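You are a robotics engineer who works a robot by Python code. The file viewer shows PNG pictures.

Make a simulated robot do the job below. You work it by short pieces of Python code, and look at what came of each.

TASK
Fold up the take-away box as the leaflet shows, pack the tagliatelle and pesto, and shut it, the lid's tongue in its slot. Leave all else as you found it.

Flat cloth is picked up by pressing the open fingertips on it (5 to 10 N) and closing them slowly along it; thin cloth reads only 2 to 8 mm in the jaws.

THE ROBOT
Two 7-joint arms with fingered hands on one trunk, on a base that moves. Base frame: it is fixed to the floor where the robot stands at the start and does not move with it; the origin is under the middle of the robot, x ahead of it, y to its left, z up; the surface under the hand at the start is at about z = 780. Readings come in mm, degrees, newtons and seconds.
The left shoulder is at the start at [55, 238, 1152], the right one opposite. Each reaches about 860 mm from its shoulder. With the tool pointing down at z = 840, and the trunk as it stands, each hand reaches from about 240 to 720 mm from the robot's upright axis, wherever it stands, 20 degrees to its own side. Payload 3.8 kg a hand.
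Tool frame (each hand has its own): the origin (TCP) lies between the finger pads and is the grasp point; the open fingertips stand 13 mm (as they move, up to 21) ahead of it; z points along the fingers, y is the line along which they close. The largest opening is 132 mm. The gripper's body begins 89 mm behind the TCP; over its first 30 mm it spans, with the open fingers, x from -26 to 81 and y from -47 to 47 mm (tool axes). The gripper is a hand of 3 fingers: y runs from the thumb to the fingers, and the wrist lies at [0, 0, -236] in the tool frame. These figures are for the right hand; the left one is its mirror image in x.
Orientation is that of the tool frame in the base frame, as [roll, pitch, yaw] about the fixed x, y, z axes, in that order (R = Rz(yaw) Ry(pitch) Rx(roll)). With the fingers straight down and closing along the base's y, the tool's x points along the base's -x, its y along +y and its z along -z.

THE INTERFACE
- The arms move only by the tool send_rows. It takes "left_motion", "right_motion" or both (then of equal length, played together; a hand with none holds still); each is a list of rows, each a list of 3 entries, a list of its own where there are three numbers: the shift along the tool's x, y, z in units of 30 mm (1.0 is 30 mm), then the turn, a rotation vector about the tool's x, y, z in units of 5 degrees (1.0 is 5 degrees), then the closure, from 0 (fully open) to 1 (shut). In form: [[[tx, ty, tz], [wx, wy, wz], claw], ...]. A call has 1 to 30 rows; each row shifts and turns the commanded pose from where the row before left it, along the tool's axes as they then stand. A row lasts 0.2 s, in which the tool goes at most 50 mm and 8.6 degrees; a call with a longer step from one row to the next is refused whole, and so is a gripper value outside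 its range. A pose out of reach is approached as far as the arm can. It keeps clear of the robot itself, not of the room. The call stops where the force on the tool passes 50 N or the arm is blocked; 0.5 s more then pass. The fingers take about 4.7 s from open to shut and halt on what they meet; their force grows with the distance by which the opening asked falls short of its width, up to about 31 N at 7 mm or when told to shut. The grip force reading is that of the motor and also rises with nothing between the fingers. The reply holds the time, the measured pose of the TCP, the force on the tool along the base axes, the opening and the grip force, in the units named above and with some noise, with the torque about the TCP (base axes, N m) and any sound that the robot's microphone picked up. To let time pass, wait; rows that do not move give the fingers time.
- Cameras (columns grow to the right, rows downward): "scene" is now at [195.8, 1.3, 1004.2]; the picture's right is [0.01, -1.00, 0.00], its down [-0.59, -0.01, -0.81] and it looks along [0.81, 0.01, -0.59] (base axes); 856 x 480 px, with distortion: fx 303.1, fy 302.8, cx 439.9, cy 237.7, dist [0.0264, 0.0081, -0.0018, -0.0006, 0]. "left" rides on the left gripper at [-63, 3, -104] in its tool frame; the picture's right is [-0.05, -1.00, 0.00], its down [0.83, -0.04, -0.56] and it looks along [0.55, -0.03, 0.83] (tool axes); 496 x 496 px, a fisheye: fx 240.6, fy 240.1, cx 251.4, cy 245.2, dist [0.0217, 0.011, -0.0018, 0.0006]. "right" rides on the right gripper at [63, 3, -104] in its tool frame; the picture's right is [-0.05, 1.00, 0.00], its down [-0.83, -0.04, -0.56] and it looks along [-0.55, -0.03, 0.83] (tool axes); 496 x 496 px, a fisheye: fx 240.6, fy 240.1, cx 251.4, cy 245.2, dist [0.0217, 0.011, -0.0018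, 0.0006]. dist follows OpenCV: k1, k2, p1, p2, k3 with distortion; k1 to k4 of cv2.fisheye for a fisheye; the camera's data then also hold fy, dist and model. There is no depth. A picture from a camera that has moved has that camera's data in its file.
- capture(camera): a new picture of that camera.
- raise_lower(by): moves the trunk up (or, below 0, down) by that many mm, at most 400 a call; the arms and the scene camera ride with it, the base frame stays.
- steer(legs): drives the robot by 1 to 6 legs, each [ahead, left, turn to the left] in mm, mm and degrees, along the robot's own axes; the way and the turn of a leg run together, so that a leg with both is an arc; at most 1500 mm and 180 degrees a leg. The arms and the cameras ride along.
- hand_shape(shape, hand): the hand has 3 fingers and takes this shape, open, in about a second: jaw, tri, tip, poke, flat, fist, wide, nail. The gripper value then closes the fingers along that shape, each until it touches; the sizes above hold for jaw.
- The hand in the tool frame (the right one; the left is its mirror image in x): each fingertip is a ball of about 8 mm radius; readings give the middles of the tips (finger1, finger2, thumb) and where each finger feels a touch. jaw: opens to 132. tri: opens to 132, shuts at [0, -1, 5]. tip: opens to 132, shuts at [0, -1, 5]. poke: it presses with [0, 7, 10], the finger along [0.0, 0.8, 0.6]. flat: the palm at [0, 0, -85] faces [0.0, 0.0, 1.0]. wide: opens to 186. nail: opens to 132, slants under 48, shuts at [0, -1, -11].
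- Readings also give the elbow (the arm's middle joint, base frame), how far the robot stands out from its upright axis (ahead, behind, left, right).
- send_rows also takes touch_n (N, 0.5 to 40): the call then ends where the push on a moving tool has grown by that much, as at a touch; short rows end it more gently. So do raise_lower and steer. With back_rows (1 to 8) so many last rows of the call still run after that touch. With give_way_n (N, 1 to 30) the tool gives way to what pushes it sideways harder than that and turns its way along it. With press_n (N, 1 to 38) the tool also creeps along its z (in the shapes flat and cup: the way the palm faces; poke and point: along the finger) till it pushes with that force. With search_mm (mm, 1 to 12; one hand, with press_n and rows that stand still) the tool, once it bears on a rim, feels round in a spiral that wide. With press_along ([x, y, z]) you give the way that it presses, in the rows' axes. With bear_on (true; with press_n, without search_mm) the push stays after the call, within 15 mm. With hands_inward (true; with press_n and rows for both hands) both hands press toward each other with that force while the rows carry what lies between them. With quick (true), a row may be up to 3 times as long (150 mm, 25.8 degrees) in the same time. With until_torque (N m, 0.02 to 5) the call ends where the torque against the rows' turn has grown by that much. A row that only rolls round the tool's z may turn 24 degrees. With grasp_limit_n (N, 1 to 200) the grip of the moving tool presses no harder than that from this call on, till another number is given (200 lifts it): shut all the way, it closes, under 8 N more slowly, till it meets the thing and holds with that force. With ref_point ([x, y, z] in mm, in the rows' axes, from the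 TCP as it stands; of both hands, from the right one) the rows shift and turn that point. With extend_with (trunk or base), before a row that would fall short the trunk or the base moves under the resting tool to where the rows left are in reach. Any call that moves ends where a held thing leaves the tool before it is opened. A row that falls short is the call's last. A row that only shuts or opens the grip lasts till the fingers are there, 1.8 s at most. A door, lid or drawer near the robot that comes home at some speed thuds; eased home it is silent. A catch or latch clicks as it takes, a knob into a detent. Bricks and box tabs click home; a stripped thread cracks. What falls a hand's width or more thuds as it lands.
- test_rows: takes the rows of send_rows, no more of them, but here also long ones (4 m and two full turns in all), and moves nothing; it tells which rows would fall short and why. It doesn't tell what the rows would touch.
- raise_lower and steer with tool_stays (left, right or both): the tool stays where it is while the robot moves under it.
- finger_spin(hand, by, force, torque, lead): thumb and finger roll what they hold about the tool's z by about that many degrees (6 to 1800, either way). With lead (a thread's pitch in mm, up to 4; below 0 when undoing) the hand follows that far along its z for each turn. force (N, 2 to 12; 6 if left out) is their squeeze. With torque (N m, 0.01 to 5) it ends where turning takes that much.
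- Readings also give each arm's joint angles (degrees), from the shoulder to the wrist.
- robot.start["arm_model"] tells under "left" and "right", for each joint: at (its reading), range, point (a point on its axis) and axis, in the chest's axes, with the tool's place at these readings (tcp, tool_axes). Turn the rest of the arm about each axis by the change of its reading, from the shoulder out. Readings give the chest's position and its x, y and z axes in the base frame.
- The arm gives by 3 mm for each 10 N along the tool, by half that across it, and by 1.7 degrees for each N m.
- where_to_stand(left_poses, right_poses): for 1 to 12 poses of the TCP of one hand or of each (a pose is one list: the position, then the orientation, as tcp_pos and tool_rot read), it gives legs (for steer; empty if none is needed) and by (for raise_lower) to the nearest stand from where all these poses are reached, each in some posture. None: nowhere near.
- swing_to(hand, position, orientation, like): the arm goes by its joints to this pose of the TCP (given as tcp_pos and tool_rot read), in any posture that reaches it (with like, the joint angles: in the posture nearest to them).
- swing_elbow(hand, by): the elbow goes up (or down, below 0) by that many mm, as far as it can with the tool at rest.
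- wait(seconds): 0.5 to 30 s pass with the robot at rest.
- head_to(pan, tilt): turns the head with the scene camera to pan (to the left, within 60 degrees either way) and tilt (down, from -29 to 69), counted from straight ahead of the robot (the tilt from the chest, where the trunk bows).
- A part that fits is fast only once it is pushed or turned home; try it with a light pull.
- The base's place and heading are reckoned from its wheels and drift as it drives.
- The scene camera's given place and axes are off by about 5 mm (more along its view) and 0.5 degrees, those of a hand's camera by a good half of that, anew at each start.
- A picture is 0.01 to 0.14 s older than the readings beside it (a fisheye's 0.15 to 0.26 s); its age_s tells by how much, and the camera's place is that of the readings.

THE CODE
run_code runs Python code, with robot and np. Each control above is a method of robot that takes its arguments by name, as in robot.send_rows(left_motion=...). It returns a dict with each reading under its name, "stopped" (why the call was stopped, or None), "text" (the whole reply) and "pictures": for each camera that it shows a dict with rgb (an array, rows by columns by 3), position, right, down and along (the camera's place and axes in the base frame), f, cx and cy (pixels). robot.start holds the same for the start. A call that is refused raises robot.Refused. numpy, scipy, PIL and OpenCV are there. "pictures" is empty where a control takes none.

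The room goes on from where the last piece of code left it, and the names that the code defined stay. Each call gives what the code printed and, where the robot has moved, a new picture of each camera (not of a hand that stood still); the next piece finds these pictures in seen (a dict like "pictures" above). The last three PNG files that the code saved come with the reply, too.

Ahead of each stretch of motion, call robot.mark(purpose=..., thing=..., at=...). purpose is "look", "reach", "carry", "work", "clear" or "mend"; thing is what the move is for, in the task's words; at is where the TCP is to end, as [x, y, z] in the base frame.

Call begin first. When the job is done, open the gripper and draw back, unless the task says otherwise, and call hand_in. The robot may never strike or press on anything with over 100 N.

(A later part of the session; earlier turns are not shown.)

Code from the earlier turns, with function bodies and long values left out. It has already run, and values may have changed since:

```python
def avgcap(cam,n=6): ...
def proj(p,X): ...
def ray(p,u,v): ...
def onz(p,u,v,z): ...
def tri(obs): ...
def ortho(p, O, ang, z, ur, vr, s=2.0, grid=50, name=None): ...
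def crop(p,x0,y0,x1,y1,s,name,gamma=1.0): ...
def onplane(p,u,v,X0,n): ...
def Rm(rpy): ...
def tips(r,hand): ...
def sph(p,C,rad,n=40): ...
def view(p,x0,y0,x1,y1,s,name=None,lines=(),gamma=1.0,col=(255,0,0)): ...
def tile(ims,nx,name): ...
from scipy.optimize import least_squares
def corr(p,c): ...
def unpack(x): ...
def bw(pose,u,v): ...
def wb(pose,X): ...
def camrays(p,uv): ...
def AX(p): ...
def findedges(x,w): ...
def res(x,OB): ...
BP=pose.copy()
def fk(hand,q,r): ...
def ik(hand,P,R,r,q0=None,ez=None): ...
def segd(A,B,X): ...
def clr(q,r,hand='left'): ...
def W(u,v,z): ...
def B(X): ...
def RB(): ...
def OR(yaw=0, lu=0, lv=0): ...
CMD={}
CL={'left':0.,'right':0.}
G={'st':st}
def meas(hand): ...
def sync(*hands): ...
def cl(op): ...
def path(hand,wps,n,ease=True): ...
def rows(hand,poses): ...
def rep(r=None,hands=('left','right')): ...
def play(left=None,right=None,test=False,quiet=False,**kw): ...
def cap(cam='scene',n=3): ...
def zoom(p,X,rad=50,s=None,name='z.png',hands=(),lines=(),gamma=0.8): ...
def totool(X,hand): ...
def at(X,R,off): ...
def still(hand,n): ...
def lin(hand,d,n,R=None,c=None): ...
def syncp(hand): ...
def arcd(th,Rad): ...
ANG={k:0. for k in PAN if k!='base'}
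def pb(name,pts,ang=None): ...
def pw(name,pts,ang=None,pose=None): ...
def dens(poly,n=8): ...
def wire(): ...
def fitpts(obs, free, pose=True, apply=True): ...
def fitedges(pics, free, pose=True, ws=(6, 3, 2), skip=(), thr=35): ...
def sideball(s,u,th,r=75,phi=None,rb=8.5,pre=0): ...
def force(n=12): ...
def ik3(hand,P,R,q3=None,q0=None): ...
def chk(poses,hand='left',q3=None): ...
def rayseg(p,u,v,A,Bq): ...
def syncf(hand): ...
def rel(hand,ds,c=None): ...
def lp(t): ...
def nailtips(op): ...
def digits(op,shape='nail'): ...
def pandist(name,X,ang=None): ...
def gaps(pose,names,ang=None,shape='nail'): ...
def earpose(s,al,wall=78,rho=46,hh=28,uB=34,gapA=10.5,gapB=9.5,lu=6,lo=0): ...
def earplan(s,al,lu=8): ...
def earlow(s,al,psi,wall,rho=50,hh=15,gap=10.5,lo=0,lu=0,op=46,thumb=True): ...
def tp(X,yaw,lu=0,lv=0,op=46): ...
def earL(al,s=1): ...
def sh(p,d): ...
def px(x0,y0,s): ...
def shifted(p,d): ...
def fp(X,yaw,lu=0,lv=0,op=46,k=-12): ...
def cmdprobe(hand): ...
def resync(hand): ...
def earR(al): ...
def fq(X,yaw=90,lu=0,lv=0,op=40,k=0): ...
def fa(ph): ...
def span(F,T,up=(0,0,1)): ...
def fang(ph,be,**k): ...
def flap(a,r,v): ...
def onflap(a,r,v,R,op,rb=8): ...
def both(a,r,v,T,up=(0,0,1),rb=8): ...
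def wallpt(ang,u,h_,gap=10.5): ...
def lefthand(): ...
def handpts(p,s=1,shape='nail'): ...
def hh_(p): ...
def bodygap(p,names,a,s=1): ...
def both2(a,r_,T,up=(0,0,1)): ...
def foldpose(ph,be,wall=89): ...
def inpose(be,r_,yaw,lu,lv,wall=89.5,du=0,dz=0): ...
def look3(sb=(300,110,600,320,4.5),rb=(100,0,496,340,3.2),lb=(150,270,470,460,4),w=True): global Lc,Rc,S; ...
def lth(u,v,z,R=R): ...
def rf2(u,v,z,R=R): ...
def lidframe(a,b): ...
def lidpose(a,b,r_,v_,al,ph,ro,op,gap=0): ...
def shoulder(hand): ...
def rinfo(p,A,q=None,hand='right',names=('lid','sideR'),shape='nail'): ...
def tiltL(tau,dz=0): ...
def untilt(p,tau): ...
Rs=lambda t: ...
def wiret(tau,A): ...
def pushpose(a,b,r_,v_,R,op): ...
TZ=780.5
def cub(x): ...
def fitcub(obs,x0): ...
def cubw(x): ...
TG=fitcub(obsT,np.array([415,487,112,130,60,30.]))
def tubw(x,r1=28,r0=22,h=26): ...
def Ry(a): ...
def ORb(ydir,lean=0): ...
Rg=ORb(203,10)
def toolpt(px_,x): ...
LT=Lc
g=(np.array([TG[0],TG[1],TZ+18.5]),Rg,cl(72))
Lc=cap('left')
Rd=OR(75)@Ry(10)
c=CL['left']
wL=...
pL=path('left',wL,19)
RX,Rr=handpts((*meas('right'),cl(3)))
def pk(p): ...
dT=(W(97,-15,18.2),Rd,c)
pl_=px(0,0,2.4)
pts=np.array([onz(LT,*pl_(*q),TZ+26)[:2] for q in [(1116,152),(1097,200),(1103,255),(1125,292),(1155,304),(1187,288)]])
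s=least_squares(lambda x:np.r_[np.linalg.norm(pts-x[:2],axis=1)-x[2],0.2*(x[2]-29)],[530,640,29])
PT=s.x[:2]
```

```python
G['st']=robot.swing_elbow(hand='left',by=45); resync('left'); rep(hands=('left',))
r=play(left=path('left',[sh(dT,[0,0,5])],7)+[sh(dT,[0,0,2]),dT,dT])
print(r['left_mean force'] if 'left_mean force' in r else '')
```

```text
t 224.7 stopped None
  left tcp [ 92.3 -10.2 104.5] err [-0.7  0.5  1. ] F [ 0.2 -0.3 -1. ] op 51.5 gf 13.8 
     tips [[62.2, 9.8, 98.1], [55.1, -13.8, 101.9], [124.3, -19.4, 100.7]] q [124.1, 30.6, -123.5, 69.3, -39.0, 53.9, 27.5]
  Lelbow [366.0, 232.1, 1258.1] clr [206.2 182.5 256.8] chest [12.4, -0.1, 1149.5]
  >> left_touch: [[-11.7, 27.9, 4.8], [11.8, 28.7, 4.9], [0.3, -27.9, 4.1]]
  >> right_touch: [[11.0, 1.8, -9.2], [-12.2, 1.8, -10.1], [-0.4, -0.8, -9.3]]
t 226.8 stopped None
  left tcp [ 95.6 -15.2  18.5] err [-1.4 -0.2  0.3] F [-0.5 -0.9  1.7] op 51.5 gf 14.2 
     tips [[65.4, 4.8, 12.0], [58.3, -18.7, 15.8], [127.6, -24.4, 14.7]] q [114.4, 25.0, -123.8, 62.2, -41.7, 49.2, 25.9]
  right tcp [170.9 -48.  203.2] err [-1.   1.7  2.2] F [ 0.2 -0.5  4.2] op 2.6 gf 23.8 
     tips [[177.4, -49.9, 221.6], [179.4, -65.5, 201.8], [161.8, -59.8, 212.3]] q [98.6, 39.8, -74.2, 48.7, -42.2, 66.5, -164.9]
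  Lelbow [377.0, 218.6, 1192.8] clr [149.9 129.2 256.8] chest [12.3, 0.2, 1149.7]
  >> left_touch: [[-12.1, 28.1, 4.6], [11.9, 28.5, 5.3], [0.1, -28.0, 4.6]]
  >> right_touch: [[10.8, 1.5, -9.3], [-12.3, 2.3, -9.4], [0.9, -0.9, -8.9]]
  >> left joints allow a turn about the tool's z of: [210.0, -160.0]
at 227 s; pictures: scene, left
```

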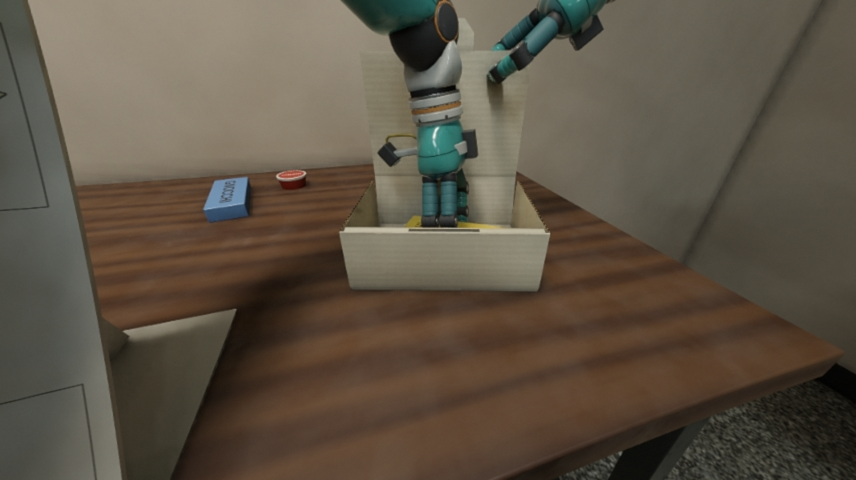

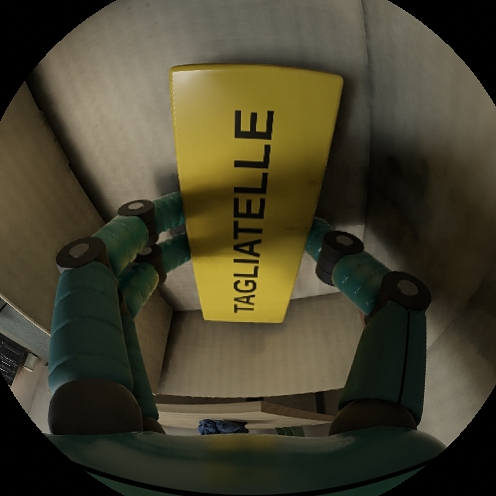

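```python
robot.mark(purpose='clear',thing='tagliatelle',at=W(88,0,105).round(0).tolist())
r=play(left=[(dT[0],Rd,cl(64))],quiet=True)
Rp=ORb(131,-10); gP=(np.array([PT[0],PT[1],TZ+18.5]),Rp,cl(80)); hv=(gP[0]+[0,0,58],Rp,cl(80))
wL=[(W(95,-14,52),Rd,cl(64)),(W(87,10,106),Rd,cl(64)),(W(75,150,130),ORb(162,6),cl(66)),(W(78,420,128),ORb(143,-4),cl(80)),(W(88,580,104),ORb(133,-9),cl(80)),hv]
pL=path('left',wL,23); chk(pL[3::4]+[hv,gP]); 
for p in pL[:8]: print(gaps(p,['lid','sideL'],shape='jaw'),bodygap(p,['lid','tongue'],ANG,-1))
robot.mark(purpose='reach',thing='pesto',at=gP[0].round(0).tolist())
r=play(left=pL)
S=cap('scene');Lc=cap('left');Rc=cap('right')
view(Lc,0,0,496,496,2.4,'l.png',tubw(PT)); view(Rc,80,130,300,360,5,'r.png',wire())
```

```text
[ 85.9  15.3 108.8] [ 125.1   35.4 -123.8   75.   -41.1   52.6   27.7] 0.0 [ 363.2  258.  1268.9] [213.5 180.5 234. ]
[ 75.  153.1 130. ] [ 126.    55.3 -123.8   88.1  -52.8   56.8   19.7] 0.0 [ 328.1  362.  1288.9] [225.9 176.8 160.7]
[ 74.2 289.8 129.5] [ 123.3   70.8 -123.8   90.4  -63.2   61.2    2.2] 0.0 [ 282.1  437.7 1279.1] [222.7 185.1 171.8]
[ 78.4 426.5 127.9] [ 119.1   81.7 -123.8   83.5  -68.4   62.8  -21.8] 0.0 [ 239.9  483.1 1263.3] [216.9 182.5 211.2]
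[ 86.8 563.2 108.8] [ 109.4   84.2 -123.8   64.5  -61.7   58.4  -53. ] 0.0 [ 230.1  499.3 1235.1] [193.4 164.8 250.2]
[ 92.4 619.   73.9] [  99.1   79.2 -123.8   48.6  -49.6   55.1  -70.6] 0.0 [ 249.4  493.8 1198.8] [156.  137.2 262.3]
[ 92.4 619.   15.9] [  90.8   73.8 -123.8   43.2  -42.9   50.2  -74.1] 0.0 [ 264.5  485.2 1161.4] [117.7 102.  258.6]
{'lid': ['91@15', '85@15', '7@8'], 'sideL': ['101@8', '78@8', '112@14']} [20, 16]
{'lid': ['93@15', '86@15', '8@8'], 'sideL': ['103@8', '80@8', '118@11']} [24, 18]
{'lid': ['96@15', '90@15', '12@8'], 'sideL': ['103@3', '80@3', '114@1']} [28, 37]
{'lid': ['101@15', '94@15', '17@8'], 'sideL': ['91@0', '68@0', '99@0']} [32, 35]
{'lid': ['105@15', '98@15', '21@8'], 'sideL': ['68@0', '48@0', '78@0']} [36, 39]
{'lid': ['108@15', '101@15', '24@8'], 'sideL': ['46@0', '35@0', '53@0']} [40, 58]
{'lid': ['112@15', '110@15', '27@8'], 'sideL': ['42@0', '49@0', '40@0']} [45, 85]
{'lid': ['124@15', '127@15', '39@8'], 'sideL': ['61@0', '76@0', '49@0']} [60, 113]
t 233.0 stopped None
  left tcp [ 93.8 619.7  75.9] err [1.4 0.6 2. ] F [0.6 0.4 0.6] op 78.6 gf 0.0 
     tips [[74.0, 665.5, 72.7], [55.9, 650.8, 69.0], [123.9, 581.8, 72.0]] q [94.2, 79.4, -114.2, 47.0, -55.4, 57.9, -69.5]
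  right tcp [170.9 -48.  203.3] err [-1.   1.7  2.3] F [1.  0.2 5.4] op 2.9 gf 23.5 
     tips [[177.4, -49.9, 221.7], [177.8, -65.5, 203.4], [161.8, -59.8, 212.4]] q [98.4, 39.6, -74.3, 48.4, -42.2, 66.6, -165.1]
  Lelbow [250.3, 494.9, 1187.9] clr [147.1 130.1 263.9] chest [10.2, -0.2, 1150.9]
  >> right_touch: [[11.3, 1.0, -9.2], [-12.2, 2.0, -9.2], [0.0, -0.6, -8.4]]
  >> left joints allow a turn about the tool's z of: [100.0, -250.0]
at 233 s; pictures: scene, left, l.png, r.png
```

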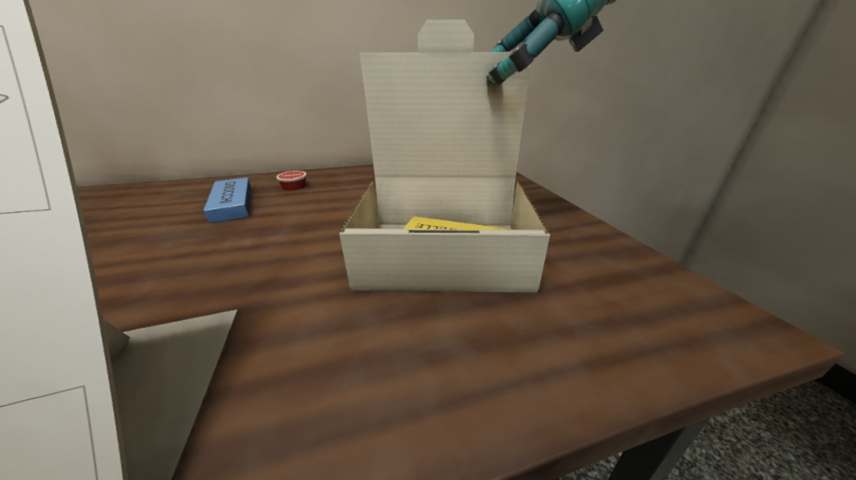

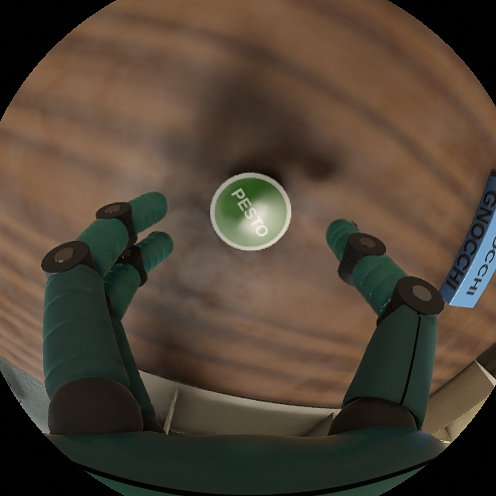

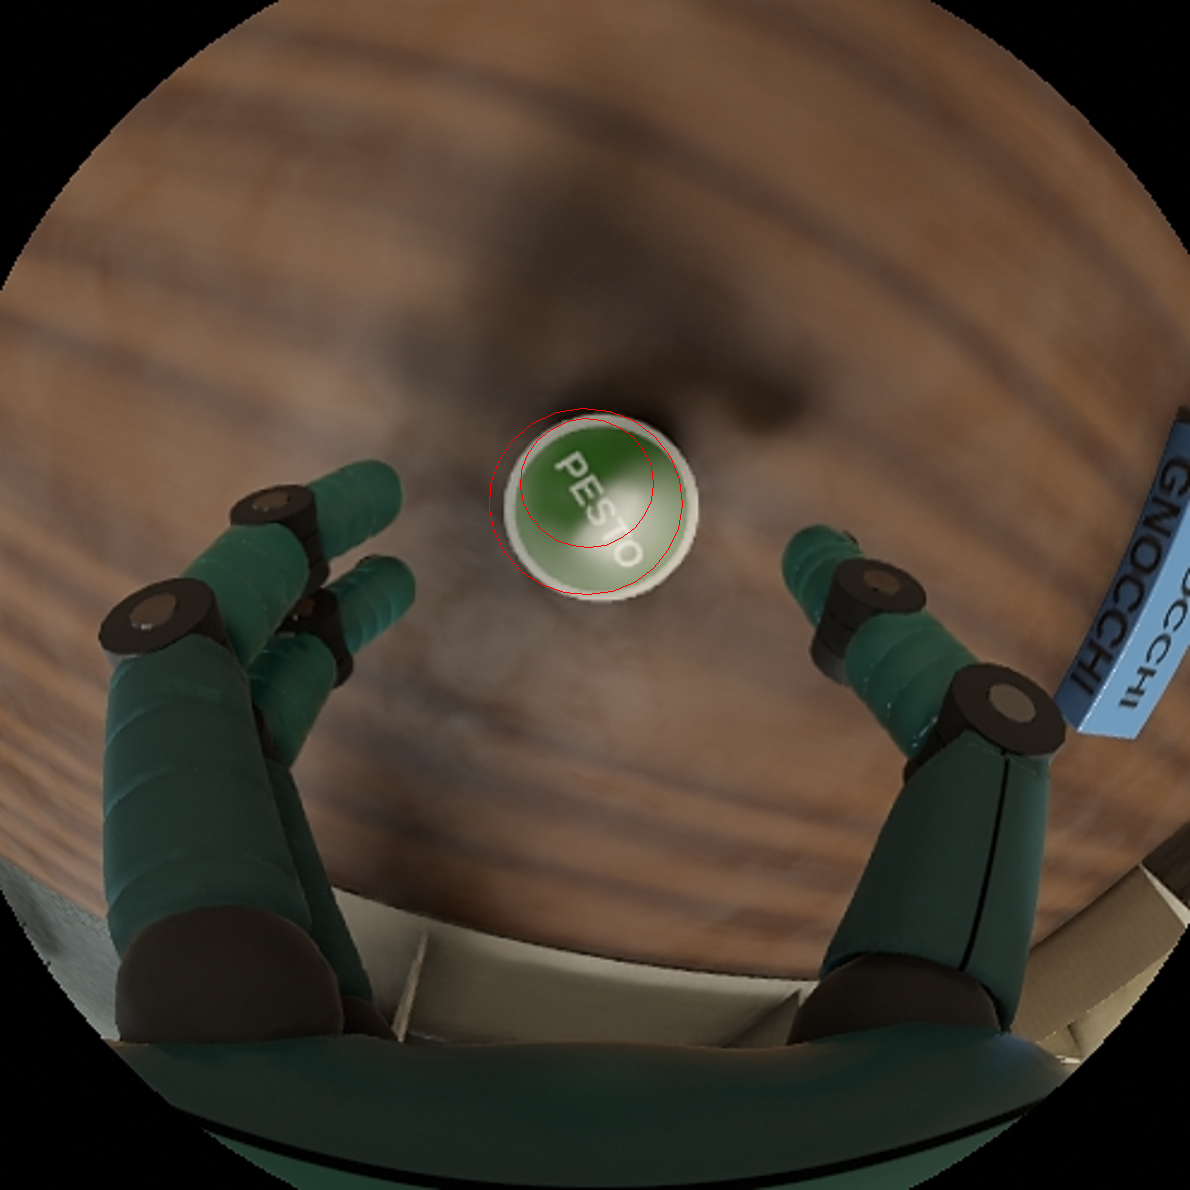

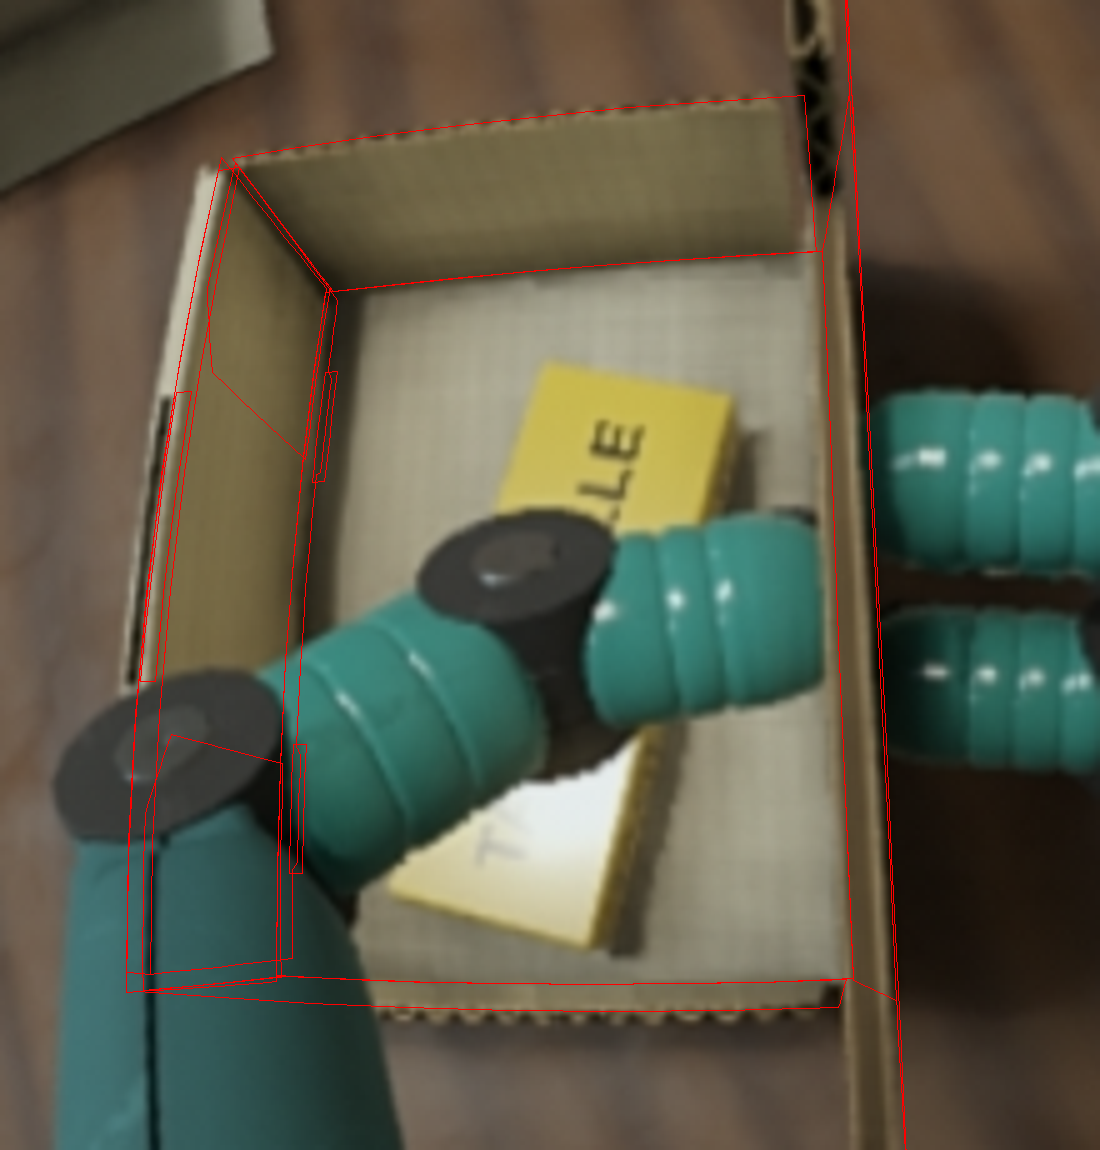

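```python
PT=onz(Lc,*pl_(601,508),TZ+27)[:2]; print(PT,np.linalg.norm(onz(Lc,*pl_(504,508),TZ+27)-onz(Lc,*pl_(699,508),TZ+27)))
pr_=px(80,130,5); print([B(onz(Rc,*pr_(*q),BP[3]+24)).round(0) for q in [(546,361),(732,394),(592,949),(386,890)]])
gP=(at(np.r_[PT,TZ+14],Rp,np.array([0,0.8,4.5])),Rp,cl(70))
pL=path('left',[gP],6)+[(gP[0],Rp,cl(o)) for o in (64,58,52,46,40,34,34)]
r=play(left=pL,grasp_limit_n=9)
Lc=cap('left'); view(Lc,60,60,440,400,3,'l.png',tubw(PT,28,22,27)); Rc=cap('right'); view(Rc,170,0,250,60,12,'r.png')
```

```text
[529.5 647.2] 56.11368049870175
[array([86., 62., 24.]), array([138.,  48.,  24.]), array([100., -96.,  24.]), array([ 46., -82.,  24.])]
t 236.8 stopped None
  left tcp [ 96.9 615.5  16.2] err [2.1 1.2 0.4] F [ 0.1 -0.2  0.3] op 45.5 gf 8.7 
     tips [[88.4, 647.7, 12.9], [67.5, 634.8, 9.8], [116.2, 592.2, 12.9]] q [85.9, 74.0, -111.7, 41.7, -52.3, 53.5, -71.4]
  right tcp [170.9 -47.9 203.3] err [-1.   1.8  2.3] F [ 0.9 -0.1  5.4] op 2.9 gf 23.7 
     tips [[177.4, -49.8, 221.7], [177.8, -65.4, 203.4], [161.8, -59.7, 212.4]] q [98.4, 39.6, -74.3, 48.4, -42.2, 66.6, -165.1]
  Lelbow [258.5, 487.0, 1151.4] clr [108.   93.6 260.7] chest [10.3, -0.1, 1150.9]
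  >> left_mean force: [-0.2, 0.23, 0.02]
  >> left_touch: [[-9.6, 25.6, 3.6], [11.0, 27.7, 3.8], [-0.6, -24.2, 1.3]]
  >> right_mean force: [0.76, -0.45, 5.43]
  >> right_touch: [[11.6, 2.1, -9.5], [-11.8, 1.5, -9.6], [1.2, -0.6, -9.4]]
  >> left joints allow a turn about the tool's z of: [100.0, -250.0]
at 237 s; pictures: scene, left, l.png, r.png
```

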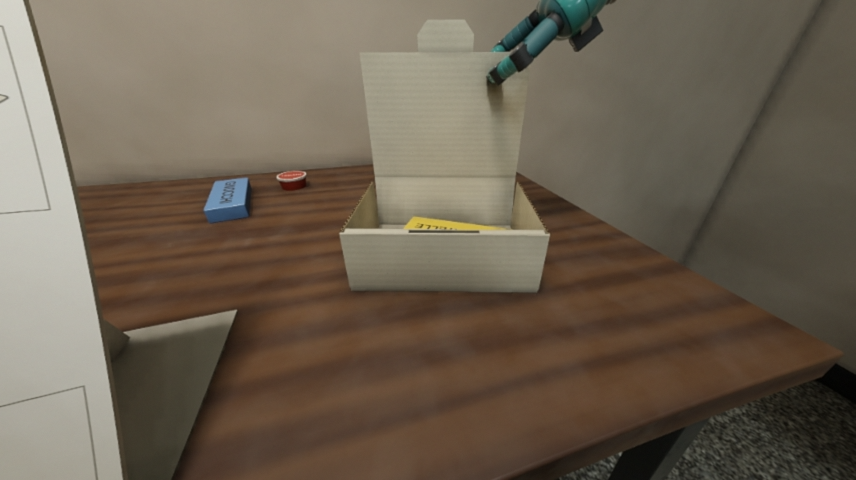

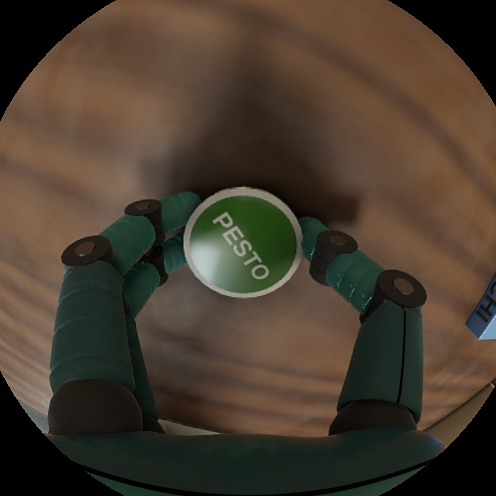

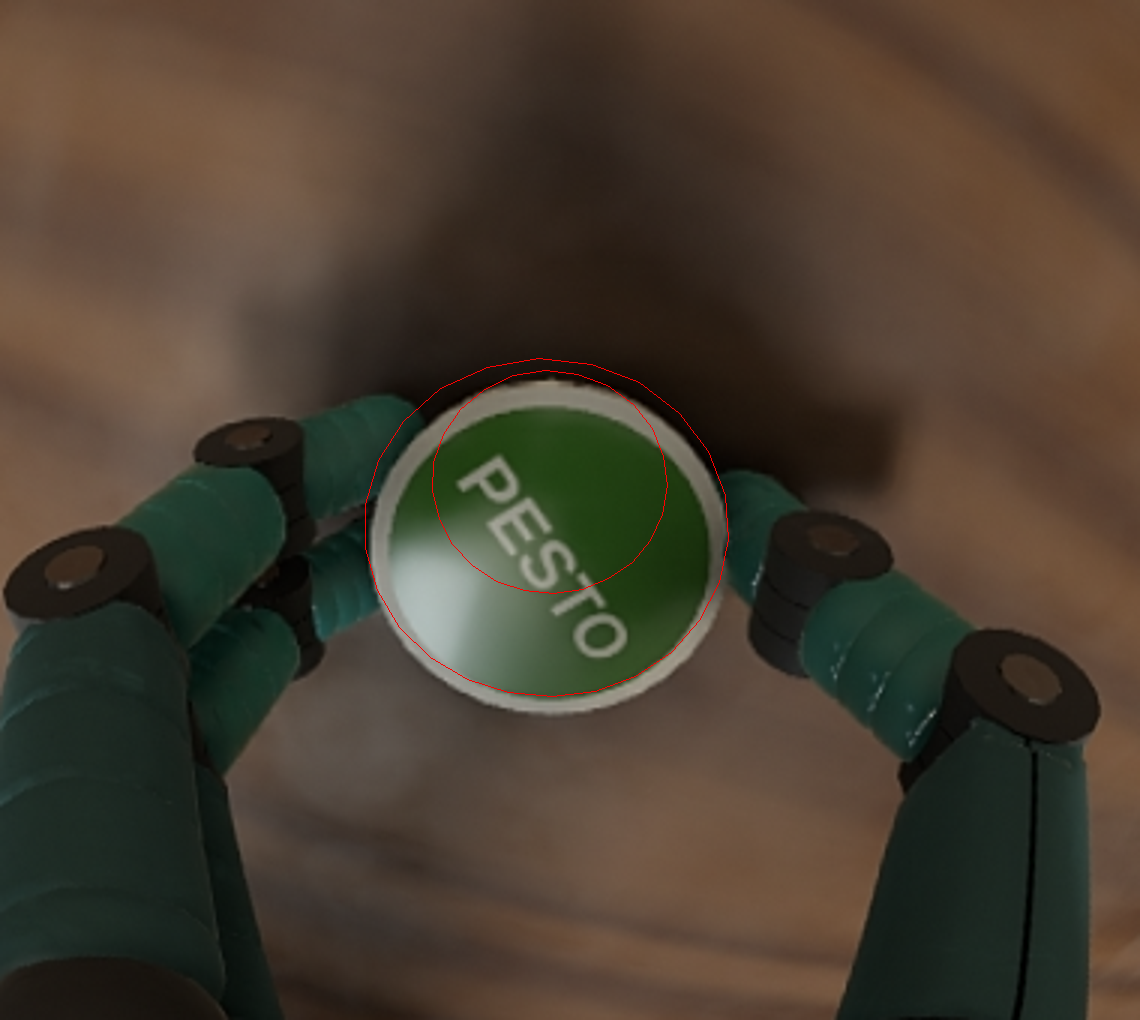

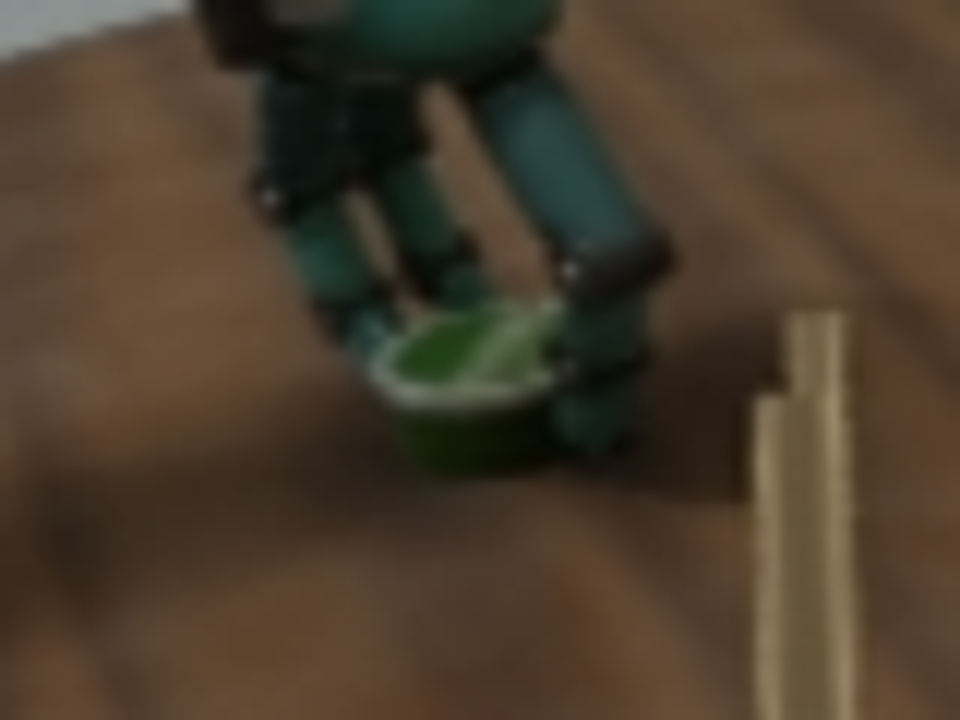

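```python
P,R=meas('left'); offP=R.T@(onz(Lc,243.2,241.8,TZ+27)-[0,0,27]-P); print(offP)
Rq=OR(-6)@Ry(-10); c=CL['left']
dP=(at(W(46.5,35,0),Rq,offP),Rq,c); print(B(dP[0]),gaps(dP,['inner','sideL','spine'],shape='jaw'),bodygap(dP,['spine','lid'],ANG,-1))
wL=[(W(90,600,75),Rp,c),(W(74,430,122),ORb(120,-10),c),(W(58,190,132),ORb(100,-10),c),(W(48,60,118),ORb(89,-10),c),sh(dP,[0,0,84])]
pL=path('left',wL,21); chk(pL[2::3]+[dP])
robot.mark(purpose='carry',thing='pesto',at=dP[0].round(0).tolist())
r=play(left=pL)
look3(sb=(280,0,680,320,3.4),rb=None,lb=(0,0,496,496,2.4))
```

```text
[ 5.2  0.3 18.2]
[48.4 34.5 18.8] {'inner': ['10@11', '34@11', '12@10'], 'sideL': ['10@8', '13@8', '89@0'], 'spine': ['11@11', '34@11', '13@11']} [26, 60]
[ 89.6 597.6  77.8] [  95.6   82.7 -111.7   56.   -62.3   57.   -62.5] 0.0 [ 232.3  504.1 1200.5] [159.6 135.2 253.2]
[ 80.2 507.7 111.6] [ 105.7   88.7 -111.7   79.1  -75.3   59.1  -47.5] 0.0 [ 207.7  511.8 1235.2] [197.9 157.1 219.8]
[ 71.8 399.4 124.2] [ 112.    86.5 -111.7   95.1  -82.5   60.8  -33.9] 0.0 [ 218.4  501.1 1250.3] [209.9 161.4 178.2]
[ 65.2 298.6 129.7] [ 116.1   79.1 -111.7  103.3  -84.9   61.   -25.8] 0.0 [ 251.7  473.4 1261.3] [213.4 156.1 140. ]
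[ 58.5 197.5 132. ] [ 119.8   67.6 -111.7  105.8  -84.7   59.9  -19.9] 0.0 [ 295.2  423.9 1272.5] [216.4 139.  111.1]
[ 50.4  95.7 124.7] [ 122.4   53.2 -111.7  103.   -82.8   57.3  -17.1] 0.0 [ 335.5  352.1 1277.9] [217.8 149.2 147.3]
[ 48.4  34.5 102.8] [ 121.6   42.9 -111.7   97.4  -82.1   55.   -17.3] 0.0 [ 356.4  299.3 1265.8] [209.2 155.5 191.1]
[48.4 34.5 18.8] [ 111.3   38.4 -111.7   93.2  -92.1   51.4  -13.3] 0.0 [ 371.7  291.2 1204.1] [156.4  97.6 185. ]
t 241.4 stopped None
  left tcp [ 48.4  34.7 102.1] err [-0.1  0.1 -0.7] F [ 0.4 -0.4 -0.5] op 45.5 gf 9.5 
     tips [[64.7, 63.8, 98.7], [40.7, 69.0, 95.6], [46.0, 4.5, 99.0]] q [121.4, 43.3, -111.1, 98.1, -82.6, 55.4, -17.1]
  right tcp [170.1 -49.  203.4] err [-1.7  0.7  2.4] F [ 0.4 -1.1  3.9] op 2.9 gf 23.9 
     tips [[176.6, -50.9, 221.8], [177.1, -66.4, 203.5], [161.1, -60.7, 212.5]] q [98.5, 39.6, -74.3, 48.5, -42.2, 66.6, -165.1]
  Lelbow [355.2, 301.9, 1262.9] clr [208.  154.2 189.6] chest [10.5, -0.2, 1150.6]
  >> left_touch: [[-8.6, 24.4, 3.4], [11.1, 27.6, 3.6], [0.6, -24.2, 0.6]]
  >> right_touch: [[11.0, 1.9, -9.9], [-12.3, 2.0, -10.3], [1.3, -0.6, -9.1]]
  >> left joints allow a turn about the tool's z of: [150.0, -210.0]
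at 241 s; pictures: scene, left, s.png, l.png
```

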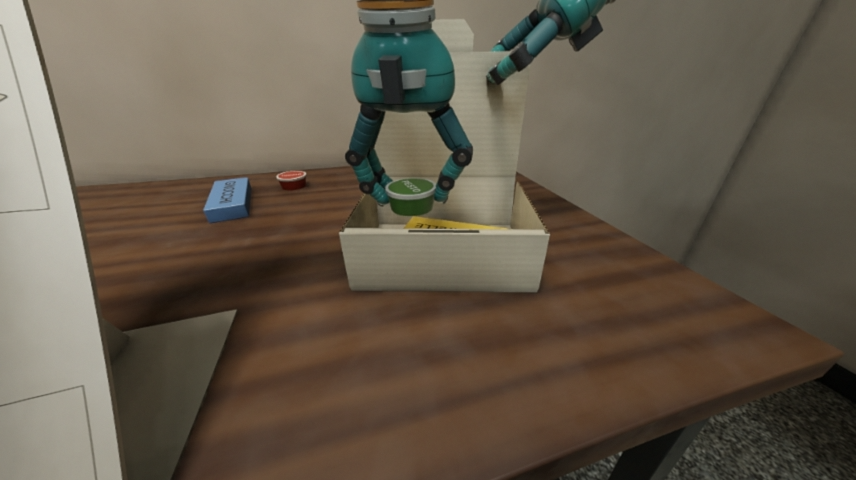

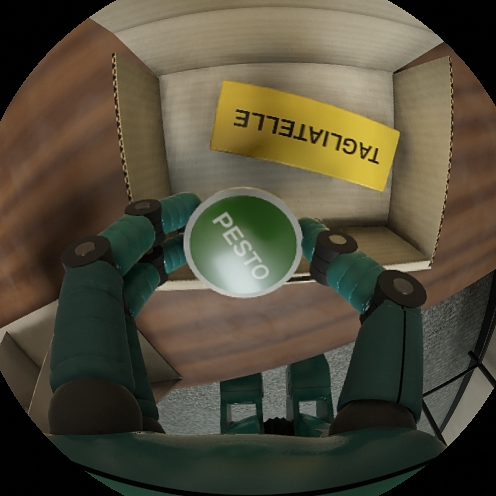

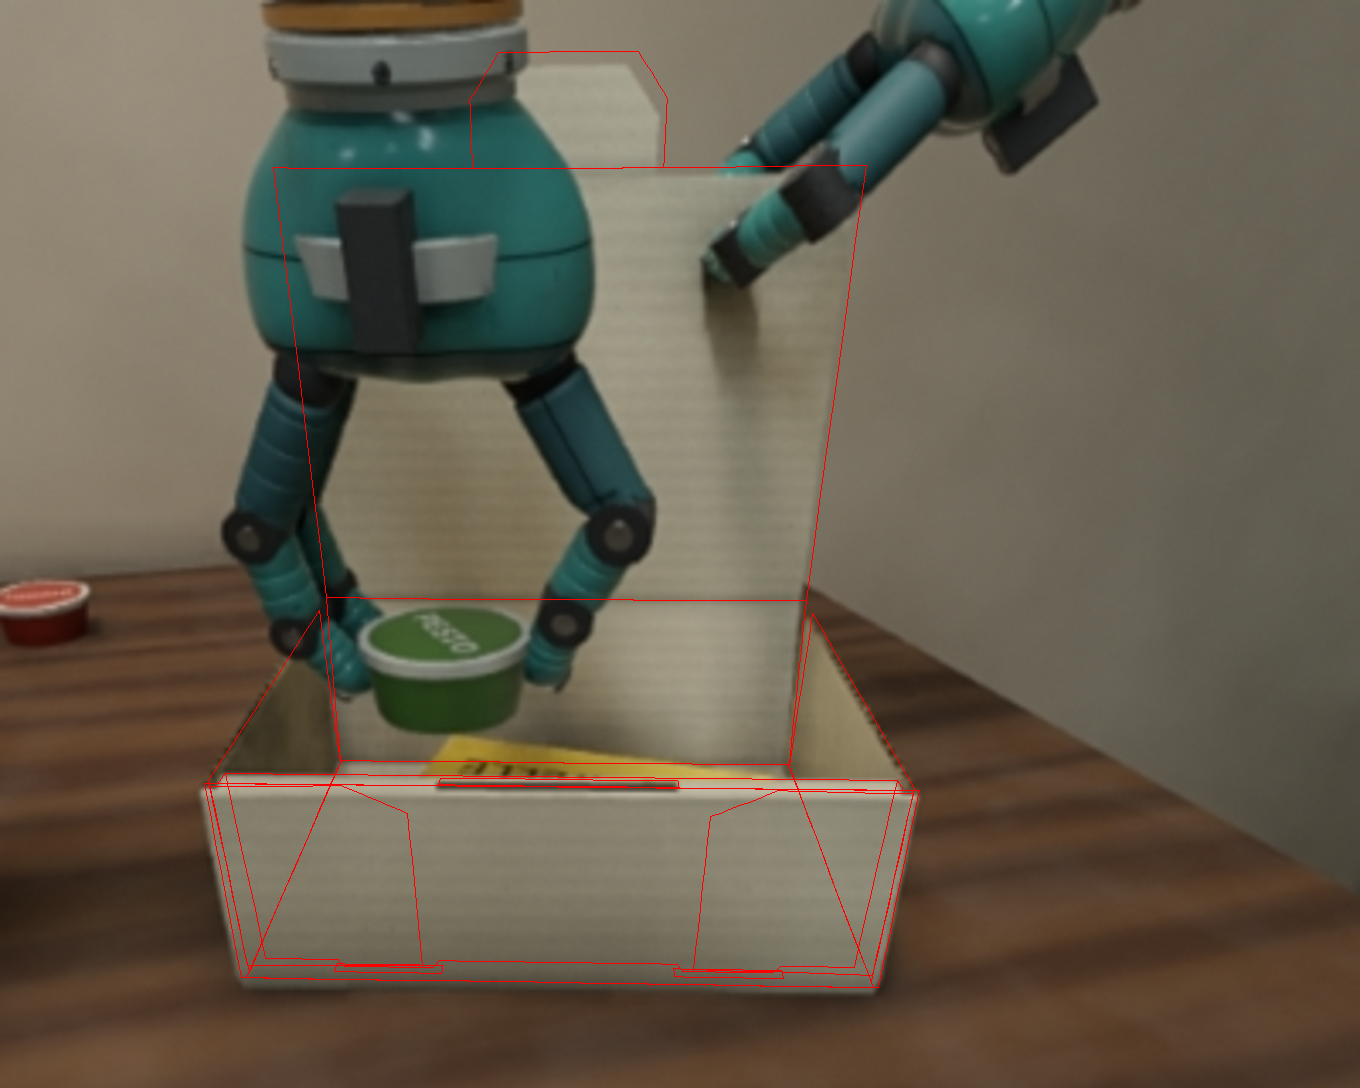

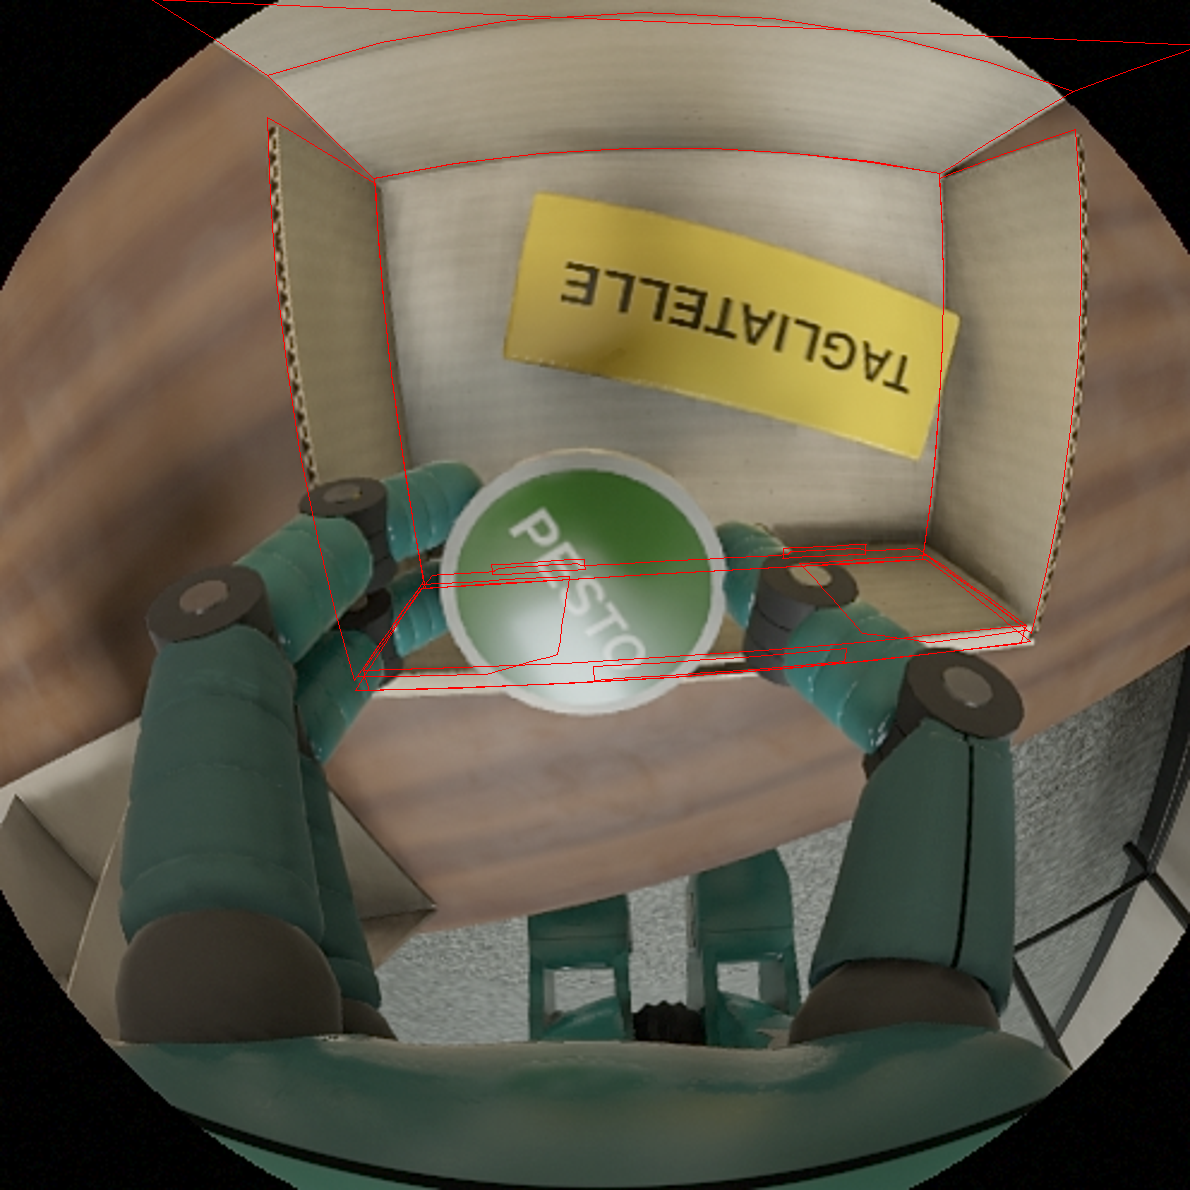

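```python
print([B(onz(Lc,*pl_(*q),BP[3]+24)).round(0) for q in [(503,358),(918,459)]])
dP=sh(dP,[-0.5,-1,0])
r=play(left=path('left',[sh(dP,[0,0,5])],7)+[sh(dP,[0,0,2]),sh(dP,[0,0,-0.3]),sh(dP,[0,0,-0.3]),sh(dP,[0,0,-0.3])])
if r['left_mean force'][2]>-0.3 and not r['stopped']:
    robot.mark(purpose='clear',thing='pesto',at=sh(dP,[0,0,90])[0].round(0).tolist())
    r=play(left=[(CMD['left'][0],Rq,cl(67))])
look3(sb=None,rb=(80,130,300,360,5),lb=(0,0,496,496,2.4),w=False)
```

```text
[array([89., 60., 24.]), array([ 51., -83.,  24.])]
t 243.6 stopped None
  left tcp [48.1 34.4 18.4] err [ 0.1  0.9 -0.1] F [-0.3 -0.5  0.6] op 45.5 gf 9.1 
     tips [[64.4, 63.5, 15.0], [40.4, 68.7, 11.9], [45.7, 4.3, 15.3]] q [113.4, 37.5, -115.0, 93.4, -90.1, 48.7, -13.2]
  right tcp [169.9 -49.  203.3] err [-1.9  0.8  2.3] F [ 0.9 -1.2  6.1] op 2.9 gf 23.4 
     tips [[176.4, -50.9, 221.7], [176.9, -66.4, 203.4], [160.9, -60.7, 212.4]] q [98.3, 39.4, -74.3, 48.1, -42.1, 66.7, -165.3]
  Lelbow [369.5, 286.0, 1212.0] clr [166.  103.2 183.8] chest [9.9, -0.1, 1151.4]
  >> left_mean force: [-0.24, 0.3, -0.08]
  >> left_touch: [[-8.5, 25.2, 3.5], [11.0, 27.3, 3.8], [0.3, -24.0, 1.6]]
  >> right_mean force: [0.25, -0.82, 4.77]
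  >> right_touch: [[11.0, 1.7, -9.7], [-12.7, 1.4, -9.9], [1.6, -1.5, -9.3]]
  >> left joints allow a turn about the tool's z of: [160.0, -180.0]
t 244.8 stopped None
  left tcp [48.1 34.4 18.5] err [ 0.1  0.9 -0. ] F [-0.4 -0.7  0.7] op 65.7 gf 0.1 
     tips [[65.6, 73.7, 15.9], [40.9, 76.7, 11.3], [43.5, -7.4, 15.0]] q [113.4, 37.5, -115.0, 93.4, -90.1, 48.7, -13.2]
  right tcp [169.9 -48.9 203.4] err [-1.9  0.9  2.4] F [ 0.6 -1.2  6. ] op 2.9 gf 23.4 
     tips [[176.5, -50.8, 221.8], [176.9, -66.3, 203.5], [160.9, -60.6, 212.5]] q [98.3, 39.4, -74.3, 48.2, -42.1, 66.7, -165.3]
  Lelbow [369.5, 286.0, 1212.0] clr [166.  103.2 183.8] chest [9.9, -0.1, 1151.4]
  >> left_mean force: [-0.05, -0.05, -0.08]
  >> right_mean force: [0.94, -0.45, 5.27]
  >> right_touch: [[10.4, 2.3, -10.4], [-11.9, 1.6, -9.9], [0.5, -0.6, -9.2]]
  >> left joints allow a turn about the tool's z of: [160.0, -180.0]
at 245 s; pictures: scene, left, r.png, l.png
```

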